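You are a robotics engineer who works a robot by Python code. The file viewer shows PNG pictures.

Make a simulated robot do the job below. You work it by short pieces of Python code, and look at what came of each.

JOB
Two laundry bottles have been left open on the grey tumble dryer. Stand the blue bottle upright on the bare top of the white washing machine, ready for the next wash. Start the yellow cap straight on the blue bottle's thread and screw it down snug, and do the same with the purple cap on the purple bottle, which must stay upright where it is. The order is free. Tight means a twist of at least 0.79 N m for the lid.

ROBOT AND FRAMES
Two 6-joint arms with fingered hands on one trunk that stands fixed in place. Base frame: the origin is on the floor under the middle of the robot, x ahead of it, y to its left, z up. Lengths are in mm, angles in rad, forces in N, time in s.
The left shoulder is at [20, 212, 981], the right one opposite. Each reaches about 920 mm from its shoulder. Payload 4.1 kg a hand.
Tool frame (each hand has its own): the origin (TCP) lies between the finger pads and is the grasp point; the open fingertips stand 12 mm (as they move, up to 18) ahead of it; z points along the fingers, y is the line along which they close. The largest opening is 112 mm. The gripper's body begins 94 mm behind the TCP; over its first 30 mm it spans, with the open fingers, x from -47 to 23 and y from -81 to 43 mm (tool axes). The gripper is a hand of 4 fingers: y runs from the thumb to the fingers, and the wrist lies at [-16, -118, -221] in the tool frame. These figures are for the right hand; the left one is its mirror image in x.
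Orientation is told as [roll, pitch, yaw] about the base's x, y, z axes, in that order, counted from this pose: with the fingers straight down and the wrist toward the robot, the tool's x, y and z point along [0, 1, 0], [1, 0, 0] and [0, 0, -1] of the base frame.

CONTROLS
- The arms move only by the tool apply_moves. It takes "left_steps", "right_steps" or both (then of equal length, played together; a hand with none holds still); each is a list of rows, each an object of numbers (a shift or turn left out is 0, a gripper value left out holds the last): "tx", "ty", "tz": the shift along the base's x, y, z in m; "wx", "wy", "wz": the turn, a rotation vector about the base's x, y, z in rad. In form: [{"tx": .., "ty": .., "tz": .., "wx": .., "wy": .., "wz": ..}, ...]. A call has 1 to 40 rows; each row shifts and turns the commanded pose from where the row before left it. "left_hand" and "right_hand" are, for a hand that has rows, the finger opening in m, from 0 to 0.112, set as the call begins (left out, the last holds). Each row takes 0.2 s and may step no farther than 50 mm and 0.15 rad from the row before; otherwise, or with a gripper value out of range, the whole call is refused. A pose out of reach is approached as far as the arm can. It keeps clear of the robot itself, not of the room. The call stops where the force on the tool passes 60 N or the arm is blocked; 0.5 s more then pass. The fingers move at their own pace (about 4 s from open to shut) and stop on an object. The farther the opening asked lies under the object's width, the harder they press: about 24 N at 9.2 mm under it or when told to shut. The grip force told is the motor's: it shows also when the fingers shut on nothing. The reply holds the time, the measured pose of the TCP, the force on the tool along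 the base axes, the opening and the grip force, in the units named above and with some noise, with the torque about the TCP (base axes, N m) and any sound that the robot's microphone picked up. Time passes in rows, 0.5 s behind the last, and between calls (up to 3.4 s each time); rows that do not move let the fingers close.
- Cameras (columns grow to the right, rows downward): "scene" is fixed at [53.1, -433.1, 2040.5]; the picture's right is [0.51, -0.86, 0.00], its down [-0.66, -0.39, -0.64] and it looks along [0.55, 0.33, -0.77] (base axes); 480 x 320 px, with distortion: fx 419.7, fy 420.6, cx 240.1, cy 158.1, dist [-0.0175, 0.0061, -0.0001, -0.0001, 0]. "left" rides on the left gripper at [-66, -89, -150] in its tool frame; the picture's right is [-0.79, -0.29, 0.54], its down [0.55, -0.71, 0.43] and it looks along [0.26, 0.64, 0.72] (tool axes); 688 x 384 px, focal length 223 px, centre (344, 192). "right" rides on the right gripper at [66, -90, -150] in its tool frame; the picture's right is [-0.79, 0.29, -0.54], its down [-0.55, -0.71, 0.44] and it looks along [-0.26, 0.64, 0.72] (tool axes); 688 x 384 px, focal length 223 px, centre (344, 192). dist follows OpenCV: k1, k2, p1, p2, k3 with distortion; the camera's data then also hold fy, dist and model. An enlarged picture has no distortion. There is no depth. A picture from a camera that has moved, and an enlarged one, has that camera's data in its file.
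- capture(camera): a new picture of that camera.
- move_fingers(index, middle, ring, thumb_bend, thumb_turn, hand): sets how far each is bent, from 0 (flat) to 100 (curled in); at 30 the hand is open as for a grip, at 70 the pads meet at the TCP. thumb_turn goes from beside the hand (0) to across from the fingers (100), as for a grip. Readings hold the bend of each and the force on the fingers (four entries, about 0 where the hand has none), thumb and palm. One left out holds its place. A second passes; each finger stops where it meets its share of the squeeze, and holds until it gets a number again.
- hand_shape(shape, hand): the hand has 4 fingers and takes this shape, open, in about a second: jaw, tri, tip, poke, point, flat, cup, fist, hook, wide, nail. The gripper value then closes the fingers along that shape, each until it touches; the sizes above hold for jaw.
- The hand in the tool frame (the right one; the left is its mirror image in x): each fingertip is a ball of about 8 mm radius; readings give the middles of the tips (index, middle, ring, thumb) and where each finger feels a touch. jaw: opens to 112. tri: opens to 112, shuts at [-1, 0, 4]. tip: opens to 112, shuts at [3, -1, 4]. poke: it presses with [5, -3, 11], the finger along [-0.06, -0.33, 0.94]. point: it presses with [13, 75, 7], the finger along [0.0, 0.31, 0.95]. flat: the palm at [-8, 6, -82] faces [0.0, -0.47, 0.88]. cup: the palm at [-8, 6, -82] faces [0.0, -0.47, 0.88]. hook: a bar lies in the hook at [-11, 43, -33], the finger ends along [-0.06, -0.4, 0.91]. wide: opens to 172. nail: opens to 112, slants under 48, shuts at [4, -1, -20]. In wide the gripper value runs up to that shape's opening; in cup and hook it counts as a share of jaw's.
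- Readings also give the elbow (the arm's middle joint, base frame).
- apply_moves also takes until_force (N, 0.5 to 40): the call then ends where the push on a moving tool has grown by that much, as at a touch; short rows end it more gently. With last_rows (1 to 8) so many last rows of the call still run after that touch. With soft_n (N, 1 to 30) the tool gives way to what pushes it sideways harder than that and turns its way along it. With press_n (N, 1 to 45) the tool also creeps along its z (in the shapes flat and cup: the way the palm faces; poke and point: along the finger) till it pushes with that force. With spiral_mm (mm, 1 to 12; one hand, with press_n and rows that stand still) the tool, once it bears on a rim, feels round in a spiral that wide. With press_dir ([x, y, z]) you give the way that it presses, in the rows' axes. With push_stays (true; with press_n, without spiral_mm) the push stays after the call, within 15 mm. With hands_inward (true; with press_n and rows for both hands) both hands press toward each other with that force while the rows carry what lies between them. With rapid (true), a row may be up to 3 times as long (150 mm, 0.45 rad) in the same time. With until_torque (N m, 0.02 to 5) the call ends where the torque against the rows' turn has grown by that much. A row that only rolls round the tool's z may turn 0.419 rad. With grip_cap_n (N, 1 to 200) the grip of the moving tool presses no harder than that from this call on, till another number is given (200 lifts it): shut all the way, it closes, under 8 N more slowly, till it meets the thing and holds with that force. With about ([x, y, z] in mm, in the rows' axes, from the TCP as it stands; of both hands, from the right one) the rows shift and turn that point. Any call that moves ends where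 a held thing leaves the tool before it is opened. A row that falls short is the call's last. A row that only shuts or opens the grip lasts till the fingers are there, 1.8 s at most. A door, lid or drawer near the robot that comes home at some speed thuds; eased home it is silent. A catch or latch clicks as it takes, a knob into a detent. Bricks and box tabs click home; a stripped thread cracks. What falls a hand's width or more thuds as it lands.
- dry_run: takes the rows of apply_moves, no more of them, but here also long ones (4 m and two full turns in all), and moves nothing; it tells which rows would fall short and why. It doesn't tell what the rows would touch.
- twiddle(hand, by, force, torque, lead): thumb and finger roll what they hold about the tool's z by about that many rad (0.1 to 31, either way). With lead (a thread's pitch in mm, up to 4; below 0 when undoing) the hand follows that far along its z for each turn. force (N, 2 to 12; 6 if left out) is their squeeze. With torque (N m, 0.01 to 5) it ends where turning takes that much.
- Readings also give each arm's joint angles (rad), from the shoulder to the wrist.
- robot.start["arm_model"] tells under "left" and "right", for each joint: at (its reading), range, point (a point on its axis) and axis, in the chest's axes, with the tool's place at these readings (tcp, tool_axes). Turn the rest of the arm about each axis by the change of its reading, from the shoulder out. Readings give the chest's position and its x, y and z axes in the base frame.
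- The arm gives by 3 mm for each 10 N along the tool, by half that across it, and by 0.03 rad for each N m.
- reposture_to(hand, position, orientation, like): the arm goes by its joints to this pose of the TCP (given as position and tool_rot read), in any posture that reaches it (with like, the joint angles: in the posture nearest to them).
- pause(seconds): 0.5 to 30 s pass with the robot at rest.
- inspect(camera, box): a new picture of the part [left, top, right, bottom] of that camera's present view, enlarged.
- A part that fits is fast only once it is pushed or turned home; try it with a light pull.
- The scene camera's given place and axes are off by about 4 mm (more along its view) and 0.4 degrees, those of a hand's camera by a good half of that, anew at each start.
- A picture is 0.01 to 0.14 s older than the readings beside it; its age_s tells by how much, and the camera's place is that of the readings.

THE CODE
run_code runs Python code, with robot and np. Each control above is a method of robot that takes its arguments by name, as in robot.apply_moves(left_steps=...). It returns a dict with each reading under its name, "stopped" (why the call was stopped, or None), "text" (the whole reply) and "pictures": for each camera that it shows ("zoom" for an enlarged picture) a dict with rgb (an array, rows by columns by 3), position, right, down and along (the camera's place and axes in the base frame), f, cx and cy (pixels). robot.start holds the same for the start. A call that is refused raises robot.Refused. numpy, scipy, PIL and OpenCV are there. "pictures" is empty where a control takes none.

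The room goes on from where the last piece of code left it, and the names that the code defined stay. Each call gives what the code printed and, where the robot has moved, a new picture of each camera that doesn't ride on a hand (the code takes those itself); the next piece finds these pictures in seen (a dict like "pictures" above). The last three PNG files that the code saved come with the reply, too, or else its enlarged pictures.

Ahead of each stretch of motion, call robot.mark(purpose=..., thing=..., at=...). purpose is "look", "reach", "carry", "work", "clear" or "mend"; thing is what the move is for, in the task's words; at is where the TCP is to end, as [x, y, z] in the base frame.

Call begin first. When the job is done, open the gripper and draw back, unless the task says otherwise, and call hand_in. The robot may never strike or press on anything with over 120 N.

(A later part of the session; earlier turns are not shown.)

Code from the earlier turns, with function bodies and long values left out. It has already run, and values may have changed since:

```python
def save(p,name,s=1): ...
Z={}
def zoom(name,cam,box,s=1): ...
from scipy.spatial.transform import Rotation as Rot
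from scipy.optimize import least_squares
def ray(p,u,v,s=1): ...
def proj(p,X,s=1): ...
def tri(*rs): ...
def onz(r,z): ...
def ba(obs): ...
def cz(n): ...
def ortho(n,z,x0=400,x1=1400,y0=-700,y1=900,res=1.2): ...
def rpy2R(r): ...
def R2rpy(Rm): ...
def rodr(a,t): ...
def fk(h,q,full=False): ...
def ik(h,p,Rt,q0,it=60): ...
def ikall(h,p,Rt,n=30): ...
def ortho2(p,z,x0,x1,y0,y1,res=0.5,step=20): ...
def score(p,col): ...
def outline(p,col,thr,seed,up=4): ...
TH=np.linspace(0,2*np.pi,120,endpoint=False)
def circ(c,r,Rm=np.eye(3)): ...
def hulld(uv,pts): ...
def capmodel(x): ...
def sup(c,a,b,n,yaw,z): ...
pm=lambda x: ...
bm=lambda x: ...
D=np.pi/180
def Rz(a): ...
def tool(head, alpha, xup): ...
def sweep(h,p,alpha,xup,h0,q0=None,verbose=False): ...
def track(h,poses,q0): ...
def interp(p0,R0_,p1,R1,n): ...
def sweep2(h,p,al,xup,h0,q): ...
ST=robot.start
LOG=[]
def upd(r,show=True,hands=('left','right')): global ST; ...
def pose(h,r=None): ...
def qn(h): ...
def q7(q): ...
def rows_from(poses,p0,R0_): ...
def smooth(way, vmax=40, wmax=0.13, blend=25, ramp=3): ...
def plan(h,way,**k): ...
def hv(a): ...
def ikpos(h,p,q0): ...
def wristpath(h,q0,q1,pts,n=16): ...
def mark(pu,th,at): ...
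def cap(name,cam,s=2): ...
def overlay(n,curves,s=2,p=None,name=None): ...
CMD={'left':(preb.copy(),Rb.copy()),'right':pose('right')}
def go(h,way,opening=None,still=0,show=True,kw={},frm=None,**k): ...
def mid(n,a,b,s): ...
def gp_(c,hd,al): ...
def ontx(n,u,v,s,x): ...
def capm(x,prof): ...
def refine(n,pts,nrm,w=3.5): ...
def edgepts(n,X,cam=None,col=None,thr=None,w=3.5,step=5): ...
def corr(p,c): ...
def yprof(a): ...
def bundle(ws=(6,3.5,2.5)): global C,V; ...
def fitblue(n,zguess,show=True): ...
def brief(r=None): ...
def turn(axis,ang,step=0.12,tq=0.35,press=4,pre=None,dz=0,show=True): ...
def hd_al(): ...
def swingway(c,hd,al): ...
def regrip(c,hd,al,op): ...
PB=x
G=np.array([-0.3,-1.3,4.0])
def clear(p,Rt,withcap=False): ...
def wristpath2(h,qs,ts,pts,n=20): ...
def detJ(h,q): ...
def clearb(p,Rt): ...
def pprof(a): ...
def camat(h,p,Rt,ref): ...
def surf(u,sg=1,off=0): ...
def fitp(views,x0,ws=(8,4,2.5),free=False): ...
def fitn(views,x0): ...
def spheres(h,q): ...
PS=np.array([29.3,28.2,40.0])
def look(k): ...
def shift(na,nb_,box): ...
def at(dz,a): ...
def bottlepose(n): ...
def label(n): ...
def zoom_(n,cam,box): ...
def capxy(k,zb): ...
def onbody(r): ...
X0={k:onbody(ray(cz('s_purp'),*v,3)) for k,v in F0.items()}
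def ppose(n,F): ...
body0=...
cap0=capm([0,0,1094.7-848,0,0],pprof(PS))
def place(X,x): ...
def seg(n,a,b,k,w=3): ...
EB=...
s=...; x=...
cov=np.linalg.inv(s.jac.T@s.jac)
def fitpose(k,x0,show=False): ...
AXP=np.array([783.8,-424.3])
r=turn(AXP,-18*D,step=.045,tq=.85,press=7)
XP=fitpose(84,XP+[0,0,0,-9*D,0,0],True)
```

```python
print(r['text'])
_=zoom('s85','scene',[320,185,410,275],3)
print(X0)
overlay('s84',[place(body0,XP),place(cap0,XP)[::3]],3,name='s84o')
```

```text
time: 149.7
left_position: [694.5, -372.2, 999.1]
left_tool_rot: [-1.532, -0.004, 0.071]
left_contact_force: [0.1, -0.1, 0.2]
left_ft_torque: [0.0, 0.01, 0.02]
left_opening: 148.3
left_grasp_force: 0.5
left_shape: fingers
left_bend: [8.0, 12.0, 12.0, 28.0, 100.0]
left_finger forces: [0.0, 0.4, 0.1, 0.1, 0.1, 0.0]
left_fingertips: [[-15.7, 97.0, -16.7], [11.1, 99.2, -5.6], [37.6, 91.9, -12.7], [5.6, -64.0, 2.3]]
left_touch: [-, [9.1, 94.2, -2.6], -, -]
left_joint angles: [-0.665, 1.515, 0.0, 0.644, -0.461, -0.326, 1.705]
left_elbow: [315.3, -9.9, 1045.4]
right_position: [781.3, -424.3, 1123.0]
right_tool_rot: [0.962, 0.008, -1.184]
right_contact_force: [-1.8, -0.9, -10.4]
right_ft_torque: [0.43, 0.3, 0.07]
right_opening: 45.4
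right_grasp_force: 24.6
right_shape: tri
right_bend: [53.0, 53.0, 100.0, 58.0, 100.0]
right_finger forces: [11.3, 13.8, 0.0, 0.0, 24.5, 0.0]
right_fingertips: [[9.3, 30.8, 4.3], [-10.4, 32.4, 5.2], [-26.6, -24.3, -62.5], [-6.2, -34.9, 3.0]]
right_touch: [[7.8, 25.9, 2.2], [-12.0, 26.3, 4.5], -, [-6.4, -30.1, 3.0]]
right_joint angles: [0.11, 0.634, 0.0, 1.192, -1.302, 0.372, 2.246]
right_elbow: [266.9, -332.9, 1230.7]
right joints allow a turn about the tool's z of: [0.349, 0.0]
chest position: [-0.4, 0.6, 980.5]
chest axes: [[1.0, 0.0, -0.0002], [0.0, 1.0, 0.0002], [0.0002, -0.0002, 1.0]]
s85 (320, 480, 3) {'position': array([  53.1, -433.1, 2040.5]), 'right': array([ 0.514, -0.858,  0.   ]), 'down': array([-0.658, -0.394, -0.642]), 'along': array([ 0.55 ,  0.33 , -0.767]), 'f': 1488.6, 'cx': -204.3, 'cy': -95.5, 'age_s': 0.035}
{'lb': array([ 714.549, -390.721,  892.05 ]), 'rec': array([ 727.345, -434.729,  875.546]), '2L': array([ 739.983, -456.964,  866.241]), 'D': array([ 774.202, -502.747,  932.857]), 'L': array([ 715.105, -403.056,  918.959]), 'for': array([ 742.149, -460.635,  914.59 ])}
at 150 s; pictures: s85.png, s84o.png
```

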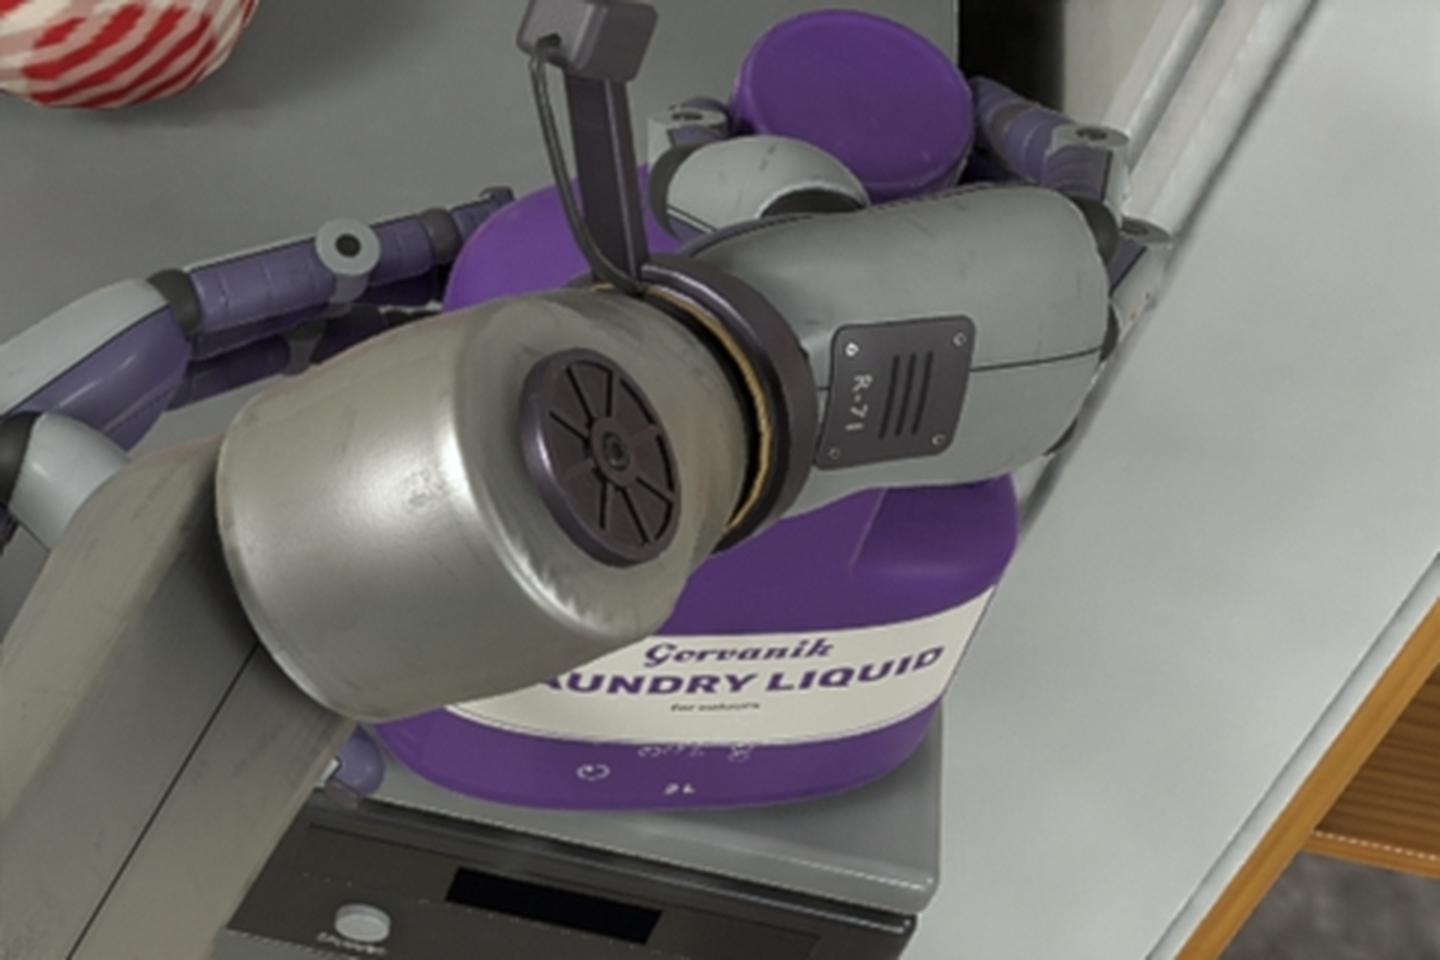

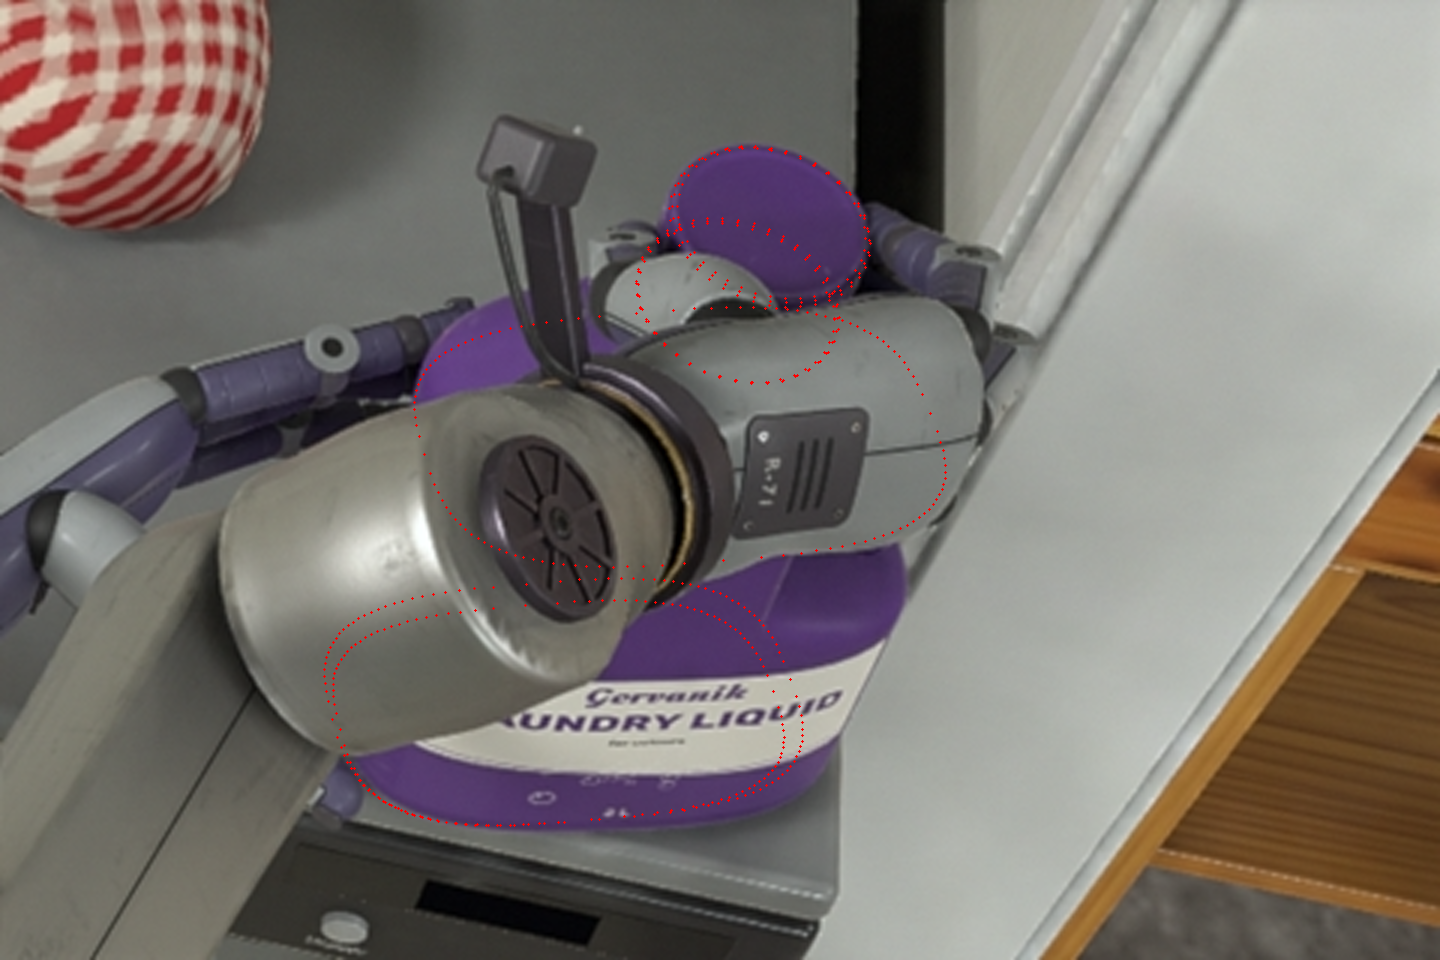

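```python
xx=ppose('s85',{'rec':(592,772),'2L':(679,789),'D':(929,660),'for':(715,707)})
print([k for k in Z if k[0]=='s'])
for k in Z:
    if k[0]=='s' and abs(Z[k]['cx']+204.3)<1: print(k)
print(len(LOG)); 
for q in LOG[-30:]:
    try:
        p,Rt=pose('right',q); print(q['time'],(p+Rt@G).round(1),round(np.arctan2(Rt[0,1],-Rt[1,1])/D,1),q['right_contact_force'],q['right_ft_torque'],q['right_opening'],'| L',q['left_position'],q['left_contact_force'],q['left_finger forces'],q['left_bend'],q['stopped'])
    except Exception as e: print(e)
```

```text
s85 base centre [ 779.  -429.2] turned 0.0 res 11.0
['s0', 's_blue', 's_caps', 's_purp', 's_pneck', 's_bneck', 's_wash', 's_wash2', 's4z', 's5b', 's6', 's7', 's9', 's21', 's21c', 's24', 's25', 's26', 's27', 's28', 's29', 's30', 's31', 's32', 's33', 's34b', 's34', 's35', 's36c', 's36', 's37c', 's37', 's38c', 's38', 's39c', 's40', 's41', 's80', 's81', 's83', 's84', 's85']
s_purp
s27
s31
s33
s34b
s35
s36
s37
s38
s40
s41
s85
69
84.5 [ 778.7 -432.7 1167.2] 24.7 [0.8, -0.6, 0.5] [0.04, 0.03, -0.03] 46.8 | L [622.0, 175.7, 982.2] [-0.9, 0.3, -4.2] [11.1, 8.9, 2.0, 0.1, 22.5, 0.1] [49.0, 50.0, 52.0, 54.0, 100.0] None
85.8 [ 778.8 -433.1 1167.3] 24.8 [-0.5, 0.4, 0.1] [0.04, 0.03, 0.0] 46.3 | L [622.1, 175.9, 982.0] [0.3, 0.4, -0.1] [0.0, 0.1, 0.0, 0.0, 0.0, 0.0] [20.0, 20.0, 21.0, 35.0, 100.0] None
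90.7 [ 778.9 -433.1 1167.2] 24.9 [-0.2, -0.1, 0.2] [0.0, 0.02, 0.01] 46.3 | L [692.3, -354.1, 998.5] [0.5, -0.4, 1.1] [0.0, 0.0, 0.1, 0.0, 0.0, 0.0] [11.0, 12.0, 12.0, 28.0, 100.0] None
93.9 [ 778.7 -433.3 1167.2] 24.9 [-0.3, -0.1, 0.0] [-0.04, 0.02, 0.02] 46.3 | L [690.9, -374.7, 998.6] [0.1, -0.1, -0.4] [0.1, 0.7, 0.0, 0.1, 0.1, 0.0] [11.0, 12.0, 12.0, 29.0, 100.0] stopped in row 13 (left hand): the force on the tool changed by as much as was asked; the commanded pose now lies on the row's line, as far along as the tool got
95.0 [ 776.2 -431.9 1159.7] 24.9 [0.1, 0.3, 0.0] [-0.02, -0.01, -0.01] 46.3 | L [690.2, -375.1, 998.4] [0.4, -0.3, 0.8] [0.1, 0.0, 0.0, 0.0, 0.1, 0.0] [9.0, 12.0, 12.0, 28.0, 100.0] None
96.5 [ 776.  -431.7 1157. ] 24.9 [0.8, 0.6, 1.1] [-0.06, 0.02, 0.01] 46.3 | L [690.5, -374.7, 998.7] [-0.2, 0.1, 0.1] [0.1, 0.0, 0.1, 0.0, 0.0, 0.1] [11.0, 12.0, 12.0, 29.0, 100.0] stopped in row 5 (right hand): the force on the tool changed by as much as was asked; the commanded pose now lies on the row's line, as far along as the tool got
101.7 [ 776.4 -433.1 1122.9] 35.9 [2.6, 0.1, 0.7] [-0.03, 0.0, 0.06] 46.3 | L [690.5, -374.7, 998.6] [-0.3, -0.3, -0.3] [0.0, 0.0, 0.1, 0.1, 0.1, 0.1] [10.0, 12.0, 12.0, 28.0, 100.0] stopped in row 23 (right hand): the force on the tool changed by as much as was asked; the commanded pose now lies on the row's line, as far along as the tool got
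104.0 [ 775.5 -432.8 1123.8] -17.0 [-0.3, -2.5, 3.9] [0.01, 0.03, 0.03] 46.7 | L [690.3, -374.9, 998.8] [-0.7, 0.0, 0.4] [0.1, 0.1, 0.0, 0.0, 0.0, 0.0] [12.0, 12.0, 12.0, 28.0, 100.0] None
105.9 [ 775.7 -432.3 1123.7] -17.0 [0.7, -0.1, 0.4] [-0.01, 0.0, -0.04] 63.5 | L [690.6, -374.6, 998.6] [-0.6, -0.1, 0.4] [0.1, 0.1, 0.0, 0.0, 0.0, 0.1] [12.0, 12.0, 12.0, 28.0, 100.0] None
108.6 [ 777.6 -433.9 1118.2] 39.5 [0.8, 0.4, 0.1] [0.01, 0.01, 0.01] 62.8 | L [690.6, -374.6, 998.7] [-0.1, 0.5, 0.2] [0.0, 0.1, 0.0, 0.0, 0.1, 0.0] [12.0, 12.0, 12.0, 28.0, 100.0] None
109.9 [ 777.7 -433.8 1118. ] 40.2 [2.1, -2.0, 0.2] [-0.04, 0.0, 0.01] 47.7 | L [690.6, -374.6, 998.6] [0.5, -0.4, 1.0] [0.1, 0.0, 0.0, 0.0, 0.0, 0.0] [12.0, 12.0, 12.0, 28.0, 100.0] None
112.1 [ 776.8 -434.8 1116. ] -19.0 [0.3, -3.0, 5.9] [-0.11, 0.08, 0.05] 45.5 | L [690.5, -374.7, 998.7] [0.8, 0.5, -0.7] [0.1, 0.0, 0.1, 0.1, 0.1, 0.0] [12.0, 12.0, 12.0, 28.0, 100.0] None
114.0 [ 776.9 -434.6 1116. ] -19.0 [0.5, -0.8, 0.7] [0.0, -0.02, 0.01] 64.4 | L [690.5, -374.0, 998.5] [0.1, 0.4, -0.7] [0.0, 0.0, 0.1, 0.0, 0.1, 0.0] [12.0, 12.0, 12.0, 28.0, 100.0] None
116.8 [ 777.1 -435.8 1119.1] 41.0 [0.5, 0.6, 0.3] [-0.02, 0.01, 0.02] 61.5 | L [690.5, -374.1, 998.5] [-0.5, 0.2, 0.2] [0.0, 0.0, 0.0, 0.1, 0.0, 0.0] [12.0, 12.0, 12.0, 28.0, 100.0] None
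118.3 [ 777.2 -435.4 1118.9] 41.0 [0.0, 0.9, 0.7] [0.02, 0.02, 0.02] 47.4 | L [690.5, -374.1, 998.5] [0.2, -0.1, -0.3] [0.0, 0.0, 0.0, 0.0, 0.0, 0.1] [12.0, 12.0, 12.0, 28.0, 100.0] None
120.7 [ 776.9 -438.  1118.2] -20.0 [-2.4, -1.1, 5.0] [-0.07, 0.07, 0.06] 46.7 | L [690.5, -373.9, 998.7] [0.4, -0.4, -0.3] [0.3, 0.3, 0.0, 0.0, 0.0, 0.0] [12.0, 12.0, 12.0, 28.0, 100.0] None
122.7 [ 776.9 -437.9 1118.1] -20.0 [-0.3, -0.1, 0.0] [-0.01, -0.01, 0.0] 63.0 | L [690.7, -373.9, 998.5] [1.1, -0.1, -0.2] [0.2, 0.7, 0.0, 0.0, 0.0, 0.1] [11.0, 12.0, 12.0, 28.0, 100.0] None
125.5 [ 777.5 -437.4 1118.1] 41.1 [0.4, 0.5, -0.6] [0.0, 0.01, 0.0] 62.9 | L [692.0, -373.6, 998.7] [-0.1, 1.2, 0.4] [0.0, 1.1, 0.0, 0.0, 0.0, 0.0] [12.0, 12.0, 12.0, 28.0, 100.0] None
127.0 [ 777.5 -437.9 1118.2] 41.0 [-0.3, -0.3, 0.4] [-0.05, 0.02, 0.02] 47.4 | L [691.8, -375.6, 997.3] [0.5, 1.2, 0.2] [0.0, 0.5, 0.1, 0.0, 0.0, 0.0] [11.0, 12.0, 12.0, 28.0, 100.0] None
129.3 [ 775.6 -440.1 1116.7] -20.1 [-2.8, -1.9, 4.9] [-0.08, 0.09, 0.04] 45.7 | L [691.7, -375.4, 997.6] [-0.5, 0.1, 0.6] [0.3, 0.2, 0.0, 0.0, 0.0, 0.1] [11.0, 12.0, 12.0, 28.0, 100.0] None
131.5 [ 775.4 -440.1 1116.9] -20.1 [-0.4, 0.5, 0.3] [0.0, -0.04, 0.01] 64.1 | L [691.9, -375.4, 997.4] [0.2, 0.1, 0.2] [0.1, 0.1, 0.0, 0.1, 0.0, 0.0] [11.0, 12.0, 12.0, 28.0, 100.0] None
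134.1 [ 776.2 -435.7 1117.2] 41.1 [0.4, 0.2, -0.8] [0.02, 0.0, 0.0] 64.1 | L [691.9, -375.3, 997.5] [0.2, 0.5, -0.3] [0.2, 0.0, 0.1, 0.0, 0.1, 0.0] [11.0, 12.0, 12.0, 28.0, 100.0] None
135.6 [ 776.4 -435.9 1116.9] 41.1 [1.6, -0.1, 0.0] [-0.02, 0.03, 0.04] 46.7 | L [691.9, -375.3, 997.4] [-0.5, 0.0, 0.4] [0.2, 0.0, 0.1, 0.0, 0.0, 0.0] [11.0, 12.0, 12.0, 28.0, 100.0] None
137.7 [ 774.9 -438.3 1116.9] 12.8 [-1.3, -0.3, 0.2] [0.0, 0.03, 0.06] 46.0 | L [692.3, -374.0, 998.6] [1.6, 0.7, -0.6] [0.0, 1.7, 0.0, 0.0, 0.0, 0.1] [10.0, 12.0, 12.0, 28.0, 100.0] stopped in row 8 (right hand): the torque grew by the amount asked; the commanded pose is now the measured one
139.4 [ 776.  -436.7 1118.1] 12.7 [0.0, -1.3, -11.4] [0.21, 0.11, 0.0] 45.7 | L [692.6, -374.4, 998.2] [-0.6, 0.2, 0.4] [0.2, 0.2, 0.0, 0.0, 0.1, 0.0] [11.0, 12.0, 12.0, 27.0, 100.0] None
143.4 [ 785.2 -421.9 1127.6] 40.0 [-0.7, 1.1, -17.0] [0.05, 0.09, 0.0] 44.8 | L [695.6, -370.6, 997.5] [0.4, -0.1, -0.3] [0.0, 0.0, 0.0, 0.0, 0.1, 0.0] [11.0, 12.0, 12.0, 27.0, 100.0] None
145.7 [ 785.  -421.3 1119.8] 40.0 [2.3, -1.7, -5.8] [0.07, 0.16, 0.0] 45.1 | L [695.3, -370.5, 997.7] [-0.3, 0.6, 0.7] [0.0, 0.0, 0.0, 0.0, 0.0, 0.0] [11.0, 12.0, 12.0, 27.0, 100.0] None
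146.9 [ 783.2 -422.5 1118. ] 39.8 [3.3, -0.8, 0.8] [0.15, 0.14, 0.0] 45.1 | L [696.9, -370.4, 998.8] [0.3, -0.2, 0.5] [0.0, 0.1, 0.0, 0.0, 0.1, 0.0] [11.0, 12.0, 12.0, 27.0, 100.0] None
147.8 [ 785.1 -422.5 1118.5] 39.8 [3.0, -1.9, 2.0] [0.16, 0.22, -0.03] 45.2 | L [694.3, -372.0, 999.3] [-0.3, -0.1, 0.4] [0.0, 0.0, 0.0, 0.1, 0.0, 0.0] [11.0, 12.0, 12.0, 27.0, 100.0] None
149.7 [ 783.7 -421.9 1120.5] 22.2 [-1.8, -0.9, -10.4] [0.43, 0.3, 0.07] 45.4 | L [694.5, -372.2, 999.1] [0.1, -0.1, 0.2] [0.0, 0.4, 0.1, 0.1, 0.1, 0.0] [8.0, 12.0, 12.0, 28.0, 100.0] None
at 150 s; pictures: none, as the robot has not moved
```

```python
d=np.array([0.5,-6,-9.])
mark('work','purple cap',pose('right')[0]+d*[1,1,.4])
r=upd(robot.apply_moves(right_steps=[{'tx':d[0]/4000,'ty':d[1]/4000,'tz':d[2]/4000}]*4+[{'tx':0.}]*2),False); CMD['right']=pose('right')
def cop(base=(779,-429)):
    F=np.array(ST.get('right_mean force',ST['right_contact_force'])); T=np.array(ST['right_ft_torque']); b=np.r_[base,848.]
    FL=np.array(ST.get('left_mean force',ST['left_contact_force'])); TL=np.array(ST['left_ft_torque'])
    M=np.cross((pose('right')[0]-b)/1000,-F)-T+np.cross((pose('left')[0]-b)/1000,-FL)-TL; N=17+F[2]+FL[2]
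    print('N',round(N,1),'CoP',(np.array([M[1],-M[0]])/N*1000).round(0),'base shear',(F+FL)[:2].round(1),'base Tz',round(-M[2],2),'capTz',round(T[2]+np.cross((pose('right')[0]-np.r_[pose('right')[0]+pose('right')[1]@GA])/1000,F)[2],2))
GA=np.array([-2.2,-1.3,1.3])
brief(); cop()
_=zoom('s86','scene',[320,185,410,275],3); save(Z['s_purp'],'s_purp.png',3)
```

```text
t 151.4 G [ 784.8 -429.1 1119.1] hd 22.3 al 55.5 roll -0.2 F [-2.94, 1.13, -1.95] T [0.37, 0.26, 0.09] op 45.8 ff [11.8, 12.1, 0.0, 0.0, 24.8, 0.1] 
   left F [1.5, 0.2, 0.8] T [-0.02, 0.0, 0.03] ff [0.8, 0.1, 0.1, 0.0, 0.0, 0.1] | stop: None []
N 14.7 CoP [37. -2.] base shear [-2.7  1.5] base Tz 0.07 capTz 0.09
s86 (320, 480, 3) {'position': array([  53.1, -433.1, 2040.5]), 'right': array([ 0.514, -0.858,  0.   ]), 'down': array([-0.658, -0.394, -0.642]), 'along': array([ 0.55 ,  0.33 , -0.767]), 'f': 1488.6, 'cx': -204.3, 'cy': -95.5, 'age_s': 0.031}
at 151 s; pictures: scene, s86.png, s_purp.png
```

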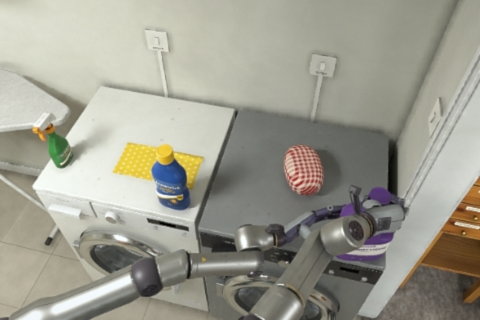

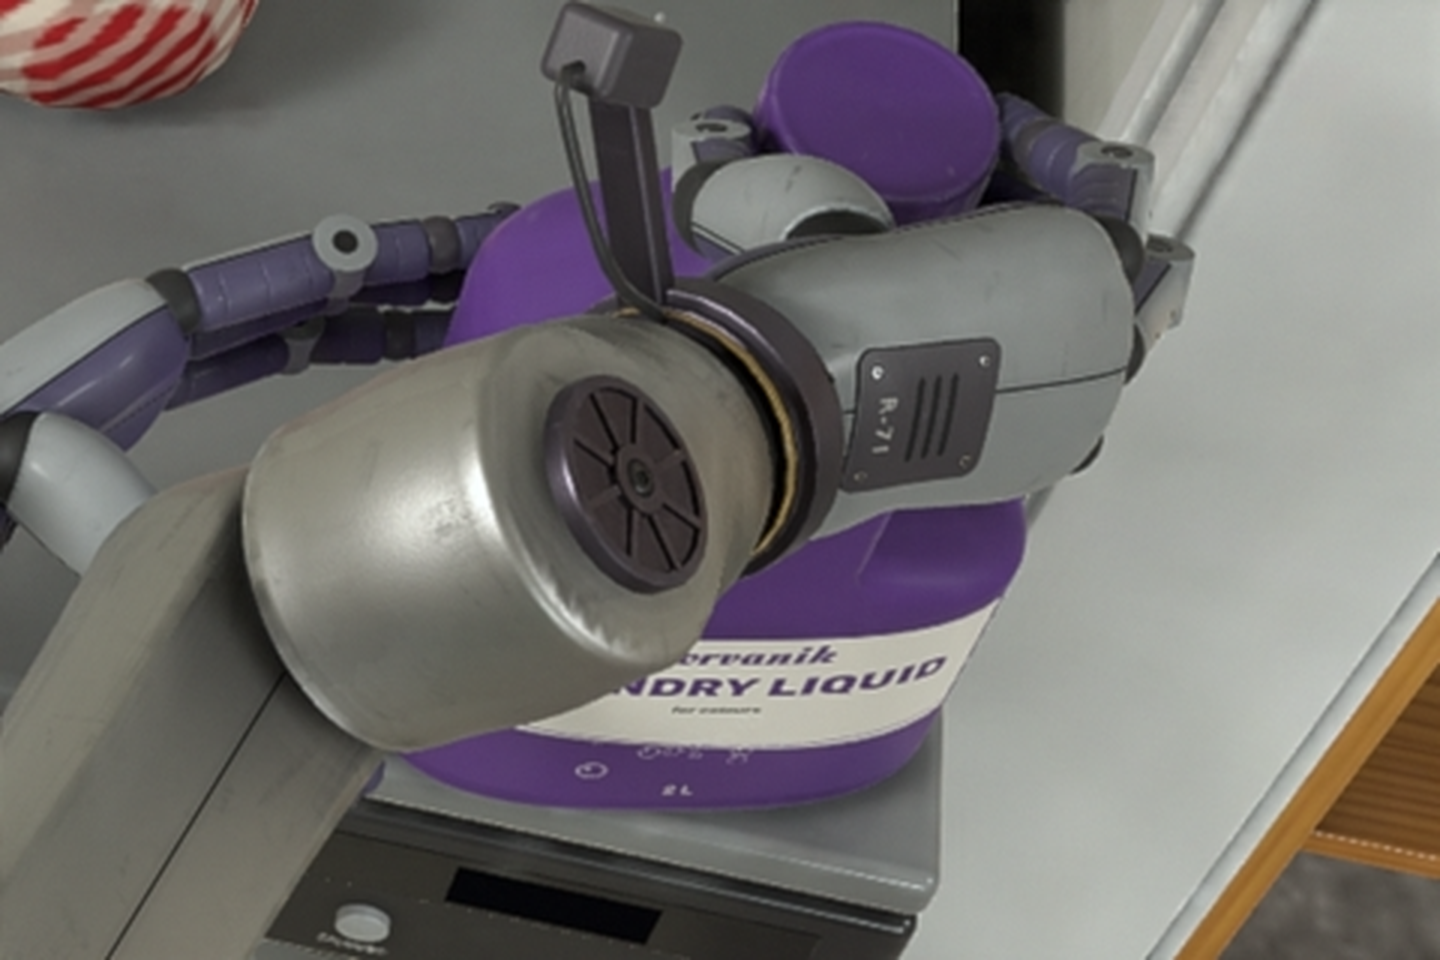

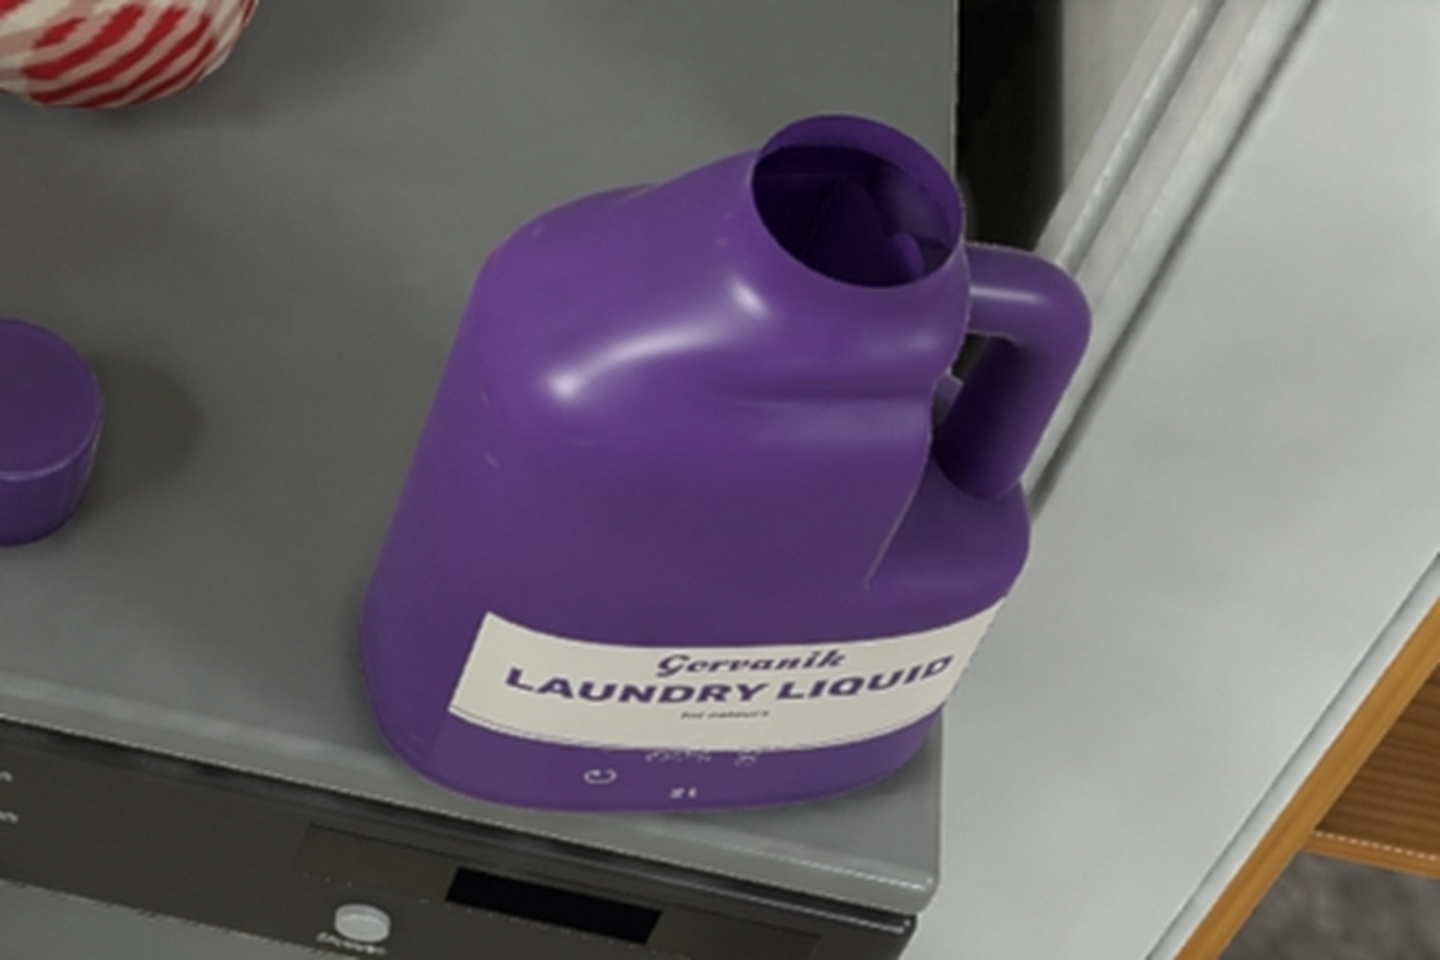

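```python
GA=np.array([-2.2,-1.3,0])
def turn2(ang,step=.045,sh=(0,0,0),nsh=3,tq=None,still=2,left=None):
    p0,R_0=pose('right'); c=p0+R_0@GA; n=int(np.ceil(abs(ang)/step)); ps=[]
    for i in range(1,n+1):
        M=Rz(ang*i/n); ps.append((c+M@(p0-c)+np.array(sh,float)*min(1,i/nsh),M@R_0))
    kw=dict(until_torque=tq) if tq else {}
    rows=rows_from(ps,p0,R_0)+[{'tx':0.}]*still
    if left is not None:
        kw['left_steps']=[{'tx':left[0]/1000/n,'ty':left[1]/1000/n}]*n+[{'tx':0.}]*still
    r=upd(robot.apply_moves(right_steps=rows,**kw),False); CMD['right']=pose('right'); CMD['left']=pose('left')
    brief(); cop(); print('axis',(pose('right')[0]+pose('right')[1]@GA).round(1),'| left',ST['left_position'],ST['left_bend'],ST.get('left_touch'),ST['left_fingertips'][:3],'\n right tips',ST['right_fingertips'],ST.get('right_touch'))
    return r
r=turn2(-14*D,step=.04,sh=(-2,-1.5,-6),nsh=2)
_=zoom('s87','scene',[320,185,410,275],3); _=zoom('r87','right',[270,190,450,384]); _=zoom('l87','left',[230,80,500,310])
```

```text
t 153.7 G [ 782.3 -430.9 1117.8] hd 9.2 al 55.9 roll -0.2 F [-3.78, 0.88, 6.25] T [0.53, 0.18, 0.37] op 46.3 ff [12.6, 13.3, 0.0, 0.1, 25.6, 0.1] 
   left F [2.5, 1.8, -0.3] T [-0.01, -0.03, 0.21] ff [0.2, 2.4, 0.1, 0.0, 0.1, 0.0] | stop: None []
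N 23.3 CoP [18.  0.] base shear [-0.7  2.6] base Tz 0.25 capTz 0.37
axis [ 778.  -431.6 1118.5] | left [694.7, -371.3, 998.9] [11.0, 11.0, 12.0, 28.0, 100.0] [None, [10.5, 96.0, -3.2], None, None] [[-15.1, 94.0, -14.0], [11.0, 100.0, -6.7], [36.8, 92.6, -14.8]] 
 right tips [[8.9, 30.3, 4.4], [-10.4, 32.4, 5.2], [-26.6, -24.3, -62.5], [-5.3, -34.7, 3.2]] [[7.8, 26.8, 2.3], [-10.9, 27.3, 4.8], None, [-5.0, -29.6, 2.6]]
s87 (320, 480, 3) {'position': array([  53.1, -433.1, 2040.5]), 'right': array([ 0.514, -0.858,  0.   ]), 'down': array([-0.658, -0.394, -0.642]), 'along': array([ 0.55 ,  0.33 , -0.767]), 'f': 1488.6, 'cx': -204.3, 'cy': -95.5, 'age_s': 0.025}
r87 (384, 688, 3) {'position': array([ 678.3, -358.9, 1259.4]), 'right': array([-0.834, -0.425, -0.351]), 'down': array([-0.067,  0.71 , -0.701]), 'along': array([ 0.548, -0.561, -0.621]), 'f': 441.2, 'cx': 312.3, 'cy': 4.0, 'age_s': 0.053}
l87 (384, 688, 3) {'position': array([ 594.9, -231.8, 1069.7]), 'right': array([-0.243, -0.589,  0.771]), 'down': array([-0.677, -0.466, -0.57 ]), 'along': array([ 0.695, -0.66 , -0.285]), 'f': 372.2, 'cx': 308.9, 'cy': 187.0, 'age_s': 0.022}
at 154 s; pictures: scene, s87.png, r87.png, l87.png
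```

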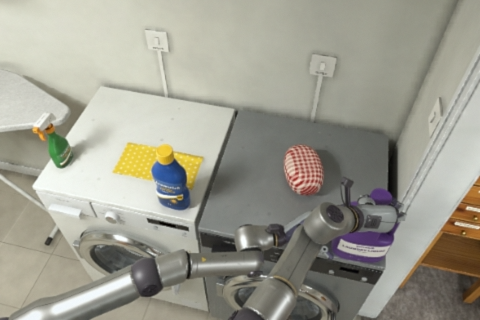

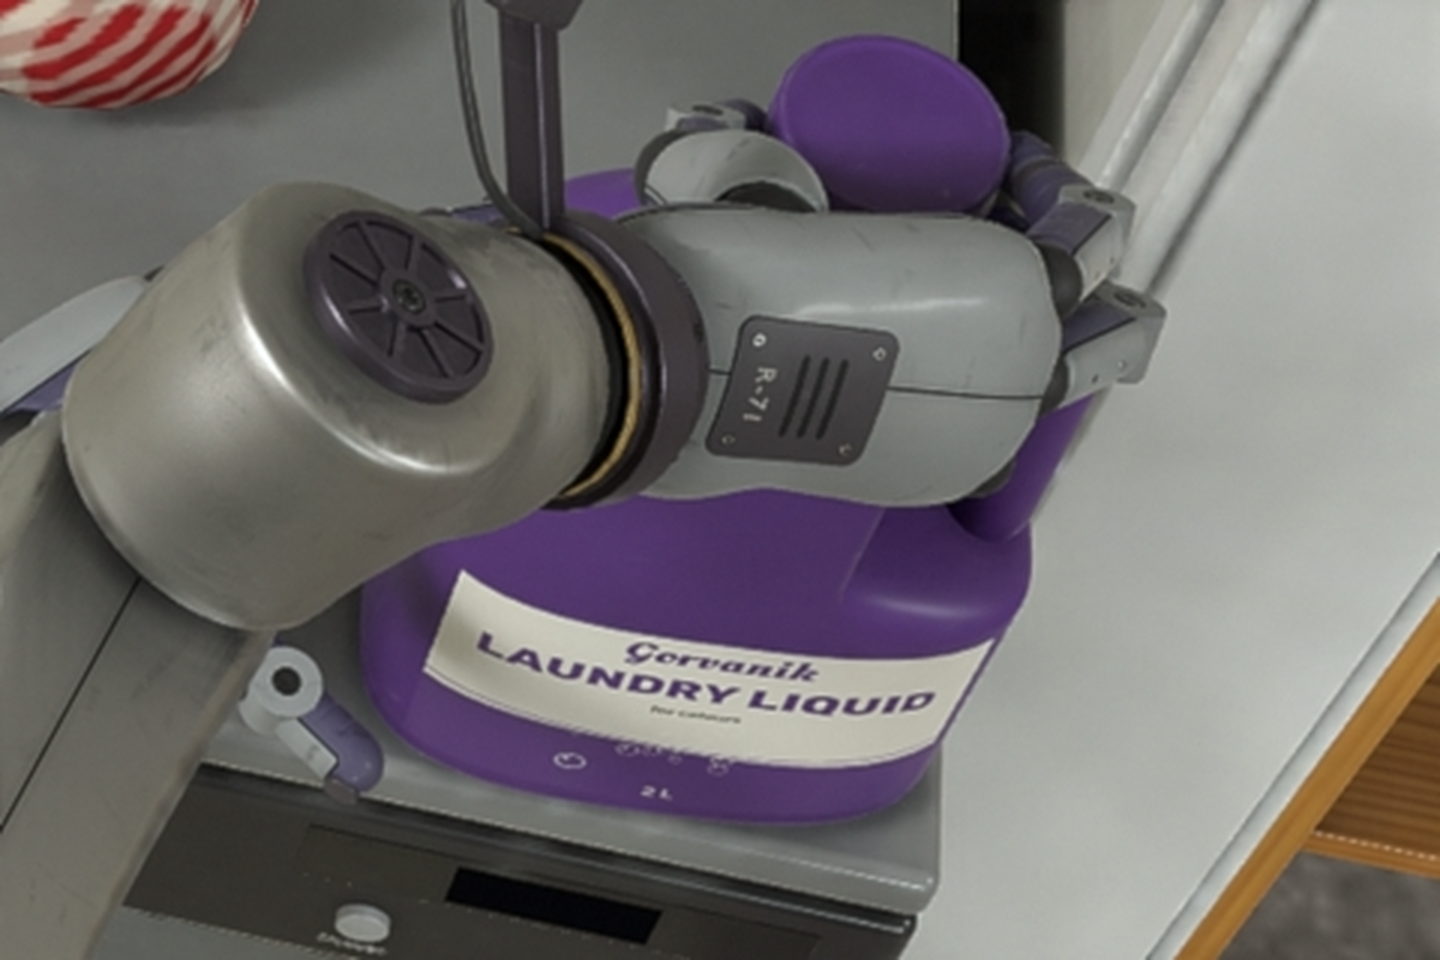

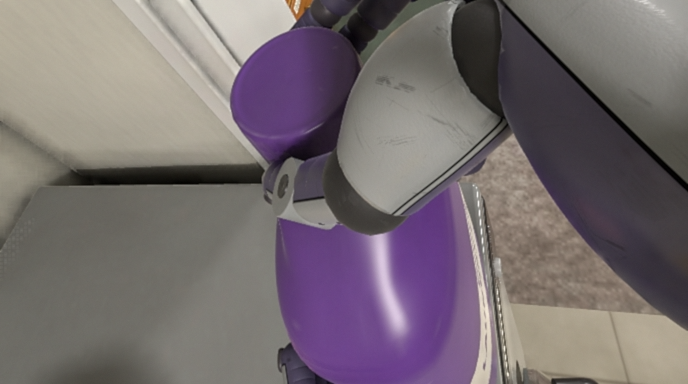

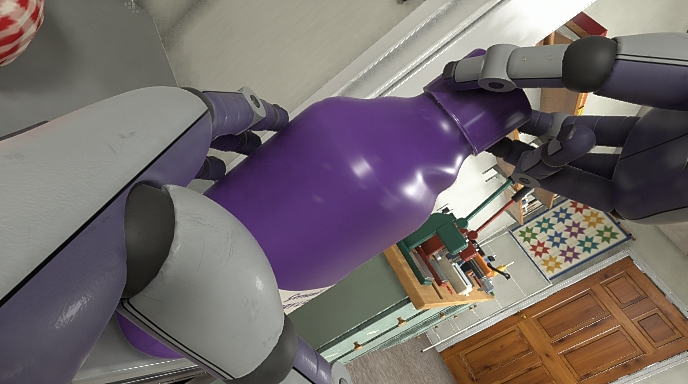

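```python
xx=ppose('s86',{'rec':(591,770),'2L':(677,790),'D':(931,668),'for':(717,710)})
xx=ppose('s87',{'rec':(569,760),'2L':(657,793),'D':(920,701),'for':(695,716),'lb':(424,669),'L':(479,648)})
xx=ppose('s_purp',{'rec':(600,776),'2L':(684,793),'D':(939,667),'for':(725,715),'lb':(449,712),'L':(508,683)})
print({k:proj(cz('s_purp'),v,3).round(0) for k,v in X0.items()})
for q in LOG[12:42]:
    try:
        p,Rt=pose('right',q); print(q['time'],(p+Rt@G).round(1),round(np.arctan2(Rt[0,1],-Rt[1,1])/D,1),round(Rt[2,1]/D,1),q['right_contact_force'],q['right_ft_torque'],q['right_opening'],q['right_finger forces'][:5],'| L',q['left_contact_force'],q['left_ft_torque'],(q['stopped'] or '')[:40])
    except Exception as e: print(e)
```

```text
s86 base centre [ 779.4 -430.7] turned -2.1 res 8.9
s87 base centre [ 778.6 -432.9] turned -11.2 res 10.8
s_purp base centre [ 778.8 -432.3] turned -0.4 res 10.5
{'lb': array([[448., 711.]]), 'rec': array([[600., 776.]]), '2L': array([[683., 793.]]), 'D': array([[941., 664.]]), 'L': array([[509., 685.]]), 'for': array([[738., 714.]])}
27.9 [ 622.9  167.1 1130.3] 94.5 0.1 [-0.1, 0.7, -0.2] [-0.05, -0.02, -0.01] 38.8 [12.4, 10.9, 0.0, 0.0, 22.9] | L [-0.9, -0.4, -2.5] [-0.01, -0.04, -0.01] stopped in row 5 (right hand): the force
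30.8 [ 626.3  164.2 1117.2] 94.9 0.1 [-1.9, 1.3, -0.1] [0.01, 0.01, 0.01] 38.8 [12.3, 10.1, 0.0, 0.1, 23.1] | L [1.7, -1.1, -3.2] [-0.01, -0.03, 0.03] 
33.5 [ 625.3  165.  1102.7] 94.9 0.1 [-1.4, 0.8, 0.7] [0.0, 0.01, 0.0] 38.5 [12.1, 10.6, 0.0, 0.0, 23.0] | L [1.2, 0.3, -3.1] [0.06, -0.01, 0.03] 
35.3 [ 625.2  166.3 1101.4] 94.9 0.1 [-0.8, 0.8, 0.7] [0.03, 0.03, -0.06] 38.9 [12.2, 10.7, 0.0, 0.1, 22.8] | L [0.6, 0.2, -3.9] [0.04, -0.04, 0.01] stopped in row 6 (right hand): the force
38.4 [ 625.3  168.2 1100.3] 39.1 1.0 [-0.2, 0.5, 2.3] [0.07, 0.06, 0.06] 38.8 [13.2, 10.1, 0.0, 0.0, 24.4] | L [1.7, -0.6, -5.9] [0.0, -0.04, -0.02] 
39.9 [ 624.   165.5 1099.1] 39.1 1.1 [0.4, 0.3, -1.0] [0.01, 0.02, -0.03] 55.6 [0.0, 0.1, 0.0, 0.0, 0.1] | L [-0.3, 0.5, -5.5] [-0.01, -0.07, -0.01] 
42.4 [ 626.   165.7 1101.3] 106.7 0.2 [0.0, 0.7, 0.3] [0.0, 0.03, 0.01] 55.6 [0.1, 0.1, 0.0, 0.0, 0.1] | L [-0.6, 0.4, -6.1] [0.01, -0.01, 0.0] 
43.7 [ 624.9  166.2 1101.4] 106.6 0.2 [-0.2, 0.4, -0.4] [0.0, -0.02, 0.02] 40.6 [11.1, 11.0, 0.0, 0.1, 21.4] | L [0.9, -0.6, -6.0] [0.04, -0.1, -0.02] 
46.6 [ 624.6  167.1 1099.6] 23.8 -0.2 [-0.2, 2.2, 3.0] [-0.02, -0.02, 0.05] 40.1 [11.4, 11.2, 0.1, 0.1, 23.6] | L [-0.6, -0.8, -5.2] [0.04, -0.06, -0.04] 
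48.1 [ 623.9  166.6 1099.6] 23.6 -0.2 [1.2, 0.0, -0.2] [0.01, 0.0, -0.02] 55.9 [0.0, 0.0, 0.0, 0.0, 0.0] | L [0.2, 1.1, -5.7] [0.01, -0.06, -0.02] 
51.0 [ 625.4  166.7 1101.6] 106.8 0.3 [-0.4, -0.6, -0.5] [0.0, -0.01, 0.05] 56.3 [0.0, 0.1, 0.0, 0.0, 0.1] | L [-0.3, -0.7, -6.3] [0.02, -0.05, -0.03] 
52.3 [ 625.3  166.7 1101.1] 106.8 0.2 [-0.2, 0.0, 0.4] [-0.03, -0.04, 0.03] 39.9 [11.7, 11.8, 0.0, 0.0, 23.1] | L [-1.2, 0.4, -5.7] [0.03, -0.04, 0.0] 
55.3 [ 623.2  166.3 1100.7] 23.9 0.1 [2.1, 2.1, 3.9] [-0.06, -0.01, 0.05] 38.9 [11.9, 11.3, 0.0, 0.1, 24.0] | L [-2.1, -2.1, -5.4] [0.1, -0.06, -0.08] 
56.8 [ 623.5  167.  1098.6] 23.9 0.1 [-1.2, 0.4, 0.9] [-0.01, 0.05, 0.0] 55.8 [0.1, 0.0, 0.0, 0.1, 0.0] | L [0.7, 0.3, -5.2] [0.08, -0.07, 0.03] 
59.7 [ 624.6  166.5 1097.4] 107.2 -0.1 [-0.1, 0.6, 0.5] [0.02, -0.01, 0.0] 55.8 [0.0, 0.0, 0.1, 0.0, 0.0] | L [0.0, 0.3, -4.2] [0.01, -0.02, -0.04] 
61.2 [ 624.5  166.2 1097.8] 107.1 -0.1 [-0.2, 0.5, 0.4] [-0.01, 0.02, 0.06] 39.3 [11.9, 10.6, 0.0, 0.1, 22.4] | L [0.4, 0.1, -4.5] [0.01, 0.0, -0.05] 
63.1 [ 622.4  168.1 1099.4] 69.8 -0.0 [0.7, -0.5, 1.0] [0.04, 0.03, 0.29] 39.2 [12.1, 12.3, 0.0, 0.0, 23.8] | L [-0.2, 0.9, -4.3] [0.06, -0.09, -0.25] stopped in row 7 (right hand): the torqu
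66.0 [ 623.4  168.3 1099.2] 58.7 -0.1 [1.0, -1.1, 0.9] [-0.02, 0.05, 0.75] 39.8 [14.1, 11.8, 0.1, 0.0, 27.3] | L [-0.3, 2.3, -4.7] [0.0, -0.08, -0.76] 
67.3 [ 623.3  168.1 1099.1] 52.6 0.1 [0.4, -3.0, 1.0] [-0.02, 0.05, 0.89] 39.5 [14.5, 12.2, 0.0, 0.0, 23.8] | L [-0.4, 3.4, -5.0] [-0.01, -0.08, -0.85] 
68.5 [ 624.5  168.3 1098.9] 47.1 0.3 [3.4, -2.1, 0.1] [-0.06, -0.15, 0.76] 39.3 [13.6, 13.9, 0.0, 0.1, 20.5] | L [-3.3, 1.9, -4.5] [0.01, -0.17, -0.77] 
70.0 [ 622.2  168.2 1099.1] 45.8 0.1 [0.2, -0.3, 0.1] [0.0, -0.01, -0.03] 59.9 [0.0, 0.0, 0.0, 0.0, 0.1] | L [1.0, -1.2, -6.7] [0.07, -0.12, -0.02] 
71.7 [ 612.7   37.5 1134.4] 61.9 -0.1 [0.0, 0.1, -0.1] [0.03, -0.01, 0.04] 73.1 [0.0, 0.0, 0.0, 0.0, 0.0] | L [0.3, 0.1, -5.9] [0.07, -0.06, 0.05] 
75.1 [ 741.  -241.5  922.9] 38.0 0.1 [-0.6, 0.4, 0.9] [0.0, 0.02, 0.0] 73.1 [0.0, 0.1, 0.0, 0.0, 0.1] | L [-1.1, 0.0, -4.5] [0.03, -0.02, -0.01] 
76.6 [ 743.5 -244.3  873.4] 38.0 -0.0 [0.8, -0.7, 0.0] [0.0, -0.03, 0.02] 73.1 [0.0, 0.0, 0.0, 0.0, 0.1] | L [-0.6, 0.2, -4.2] [0.04, -0.02, 0.02] 
78.5 [ 743.5 -244.1  873.7] 38.0 0.1 [-0.6, -0.5, 1.4] [0.01, 0.03, -0.03] 47.2 [12.0, 10.6, 0.0, 0.0, 23.3] | L [-1.0, -0.5, -4.2] [0.03, -0.02, -0.02] 
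79.8 [ 731.9 -232.5  919.2] 38.0 0.1 [-0.6, 0.7, -0.3] [0.0, 0.01, 0.0] 47.2 [12.1, 10.5, 0.0, 0.0, 23.2] | L [0.0, -0.1, -4.3] [0.03, -0.02, -0.01] 
82.7 [ 735.2 -315.4 1173.4] 47.2 0.2 [-0.2, -0.4, 0.5] [0.02, -0.03, 0.0] 46.8 [12.1, 10.5, 0.1, 0.0, 23.2] | L [0.1, 0.0, -4.7] [0.02, -0.06, 0.02] 
84.5 [ 778.7 -432.7 1167.2] 24.7 -0.1 [0.8, -0.6, 0.5] [0.04, 0.03, -0.03] 46.8 [12.0, 10.6, 0.0, 0.1, 23.3] | L [-0.9, 0.3, -4.2] [0.02, -0.05, 0.01] 
85.8 [ 778.8 -433.1 1167.3] 24.8 -0.1 [-0.5, 0.4, 0.1] [0.04, 0.03, 0.0] 46.3 [12.0, 10.6, 0.1, 0.0, 22.9] | L [0.3, 0.4, -0.1] [0.01, -0.01, -0.01] 
90.7 [ 778.9 -433.1 1167.2] 24.9 -0.2 [-0.2, -0.1, 0.2] [0.0, 0.02, 0.01] 46.3 [12.0, 10.7, 0.0, 0.0, 23.1] | L [0.5, -0.4, 1.1] [-0.04, 0.0, -0.02]
at 154 s; pictures: none, as the robot has not moved
```

```python
def turn2(ang,step=.045,sh=(0,0,0),nsh=3,tq=None,still=2,left=None,tilt=(0,0)):
    p0,R_0=pose('right'); c=p0+R_0@GA; n=int(np.ceil(abs(ang)/step)); ps=[]
    for i in range(1,n+1):
        M=Rz(ang*i/n)@Rot.from_rotvec(np.r_[tilt,0]*D*min(1,i/nsh)).as_matrix(); ps.append((c+M@(p0-c)+np.array(sh,float)*min(1,i/nsh),M@R_0))
    kw=dict(until_torque=tq) if tq else {}
    a=dict(right_steps=rows_from(ps,p0,R_0)+[{'tx':0.}]*still)
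    if left is not None:
        a['left_steps']=[{'tx':left[0]/1000/n,'ty':left[1]/1000/n}]*n+[{'tx':0.}]*still
    t=robot.dry_run(**a)['text']
    if not t.startswith('every row'): print(t); return
    r=upd(robot.apply_moves(**a,**kw),False); CMD['right']=pose('right'); CMD['left']=pose('left')
    brief(); cop((778.6,-432.5)); print('axis',(pose('right')[0]+pose('right')[1]@GA).round(1),'| left',ST['left_position'],ST.get('left_mean force'),ST['left_bend'],ST.get('left_touch'),ST['left_fingertips'][:3],'\n right tips',ST['right_fingertips'],ST.get('right_touch'))
    return r
X0['for']=None
r=turn2(-7*D,step=.03,sh=(-.8,-.5,0),nsh=3,left=(-6,-3),tilt=(1.3,.3))
_=zoom('s88','scene',[320,185,410,275],3); _=zoom('r88','right',[270,190,450,384]); _=zoom('l88','left',[230,80,500,310])
```

```text
t 155.6 G [ 780.2 -434.5 1117.9] hd 2.1 al 55.6 roll -1.1 F [-6.45, -1.79, 5.94] T [0.32, 0.1, 0.5] op 46.8 ff [12.9, 13.8, 0.1, 0.1, 25.3, 0.0] 
   left F [4.6, 4.8, 0.3] T [-0.01, 0.11, 0.33] ff [5.0, 0.4, 0.9, 0.0, 0.0, 0.0] | stop: None []
N 22.6 CoP [30.  0.] base shear [-0.6  3.2] base Tz 0.03 capTz 0.49
axis [ 775.8 -434.7 1118.6] | left [692.0, -373.2, 998.9] [5.83, 4.96, -0.31] [10.0, 10.0, 10.0, 28.0, 100.0] [[-14.9, 91.3, -8.8], [10.4, 97.1, -4.7], [36.9, 92.0, -7.9], None] [[-15.1, 94.0, -14.0], [11.0, 103.0, -9.9], [37.0, 95.1, -14.2]] 
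 right tips [[8.9, 30.3, 4.4], [-10.5, 32.8, 5.2], [-26.6, -24.3, -62.5], [-6.4, -33.8, 1.9]] [[8.1, 27.0, 4.0], [-10.5, 27.6, 4.7], None, [-4.8, -28.7, 2.1]]
s88 (320, 480, 3) {'position': array([  53.1, -433.1, 2040.5]), 'right': array([ 0.514, -0.858,  0.   ]), 'down': array([-0.658, -0.394, -0.642]), 'along': array([ 0.55 ,  0.33 , -0.767]), 'f': 1488.6, 'cx': -204.3, 'cy': -95.5, 'age_s': 0.054}
r88 (384, 688, 3) {'position': array([ 687.9, -351. , 1260.6]), 'right': array([-0.881, -0.311, -0.357]), 'down': array([ 0.022,  0.727, -0.687]), 'along': array([ 0.473, -0.613, -0.633]), 'f': 441.2, 'cx': 312.3, 'cy': 4.0, 'age_s': 0.048}
l88 (384, 688, 3) {'position': array([ 589.5, -234.1, 1070.6]), 'right': array([-0.236, -0.592,  0.771]), 'down': array([-0.673, -0.472, -0.569]), 'along': array([ 0.7  , -0.653, -0.287]), 'f': 372.2, 'cx': 308.9, 'cy': 187.0, 'age_s': 0.051}
at 156 s; pictures: scene, s88.png, r88.png, l88.png
```

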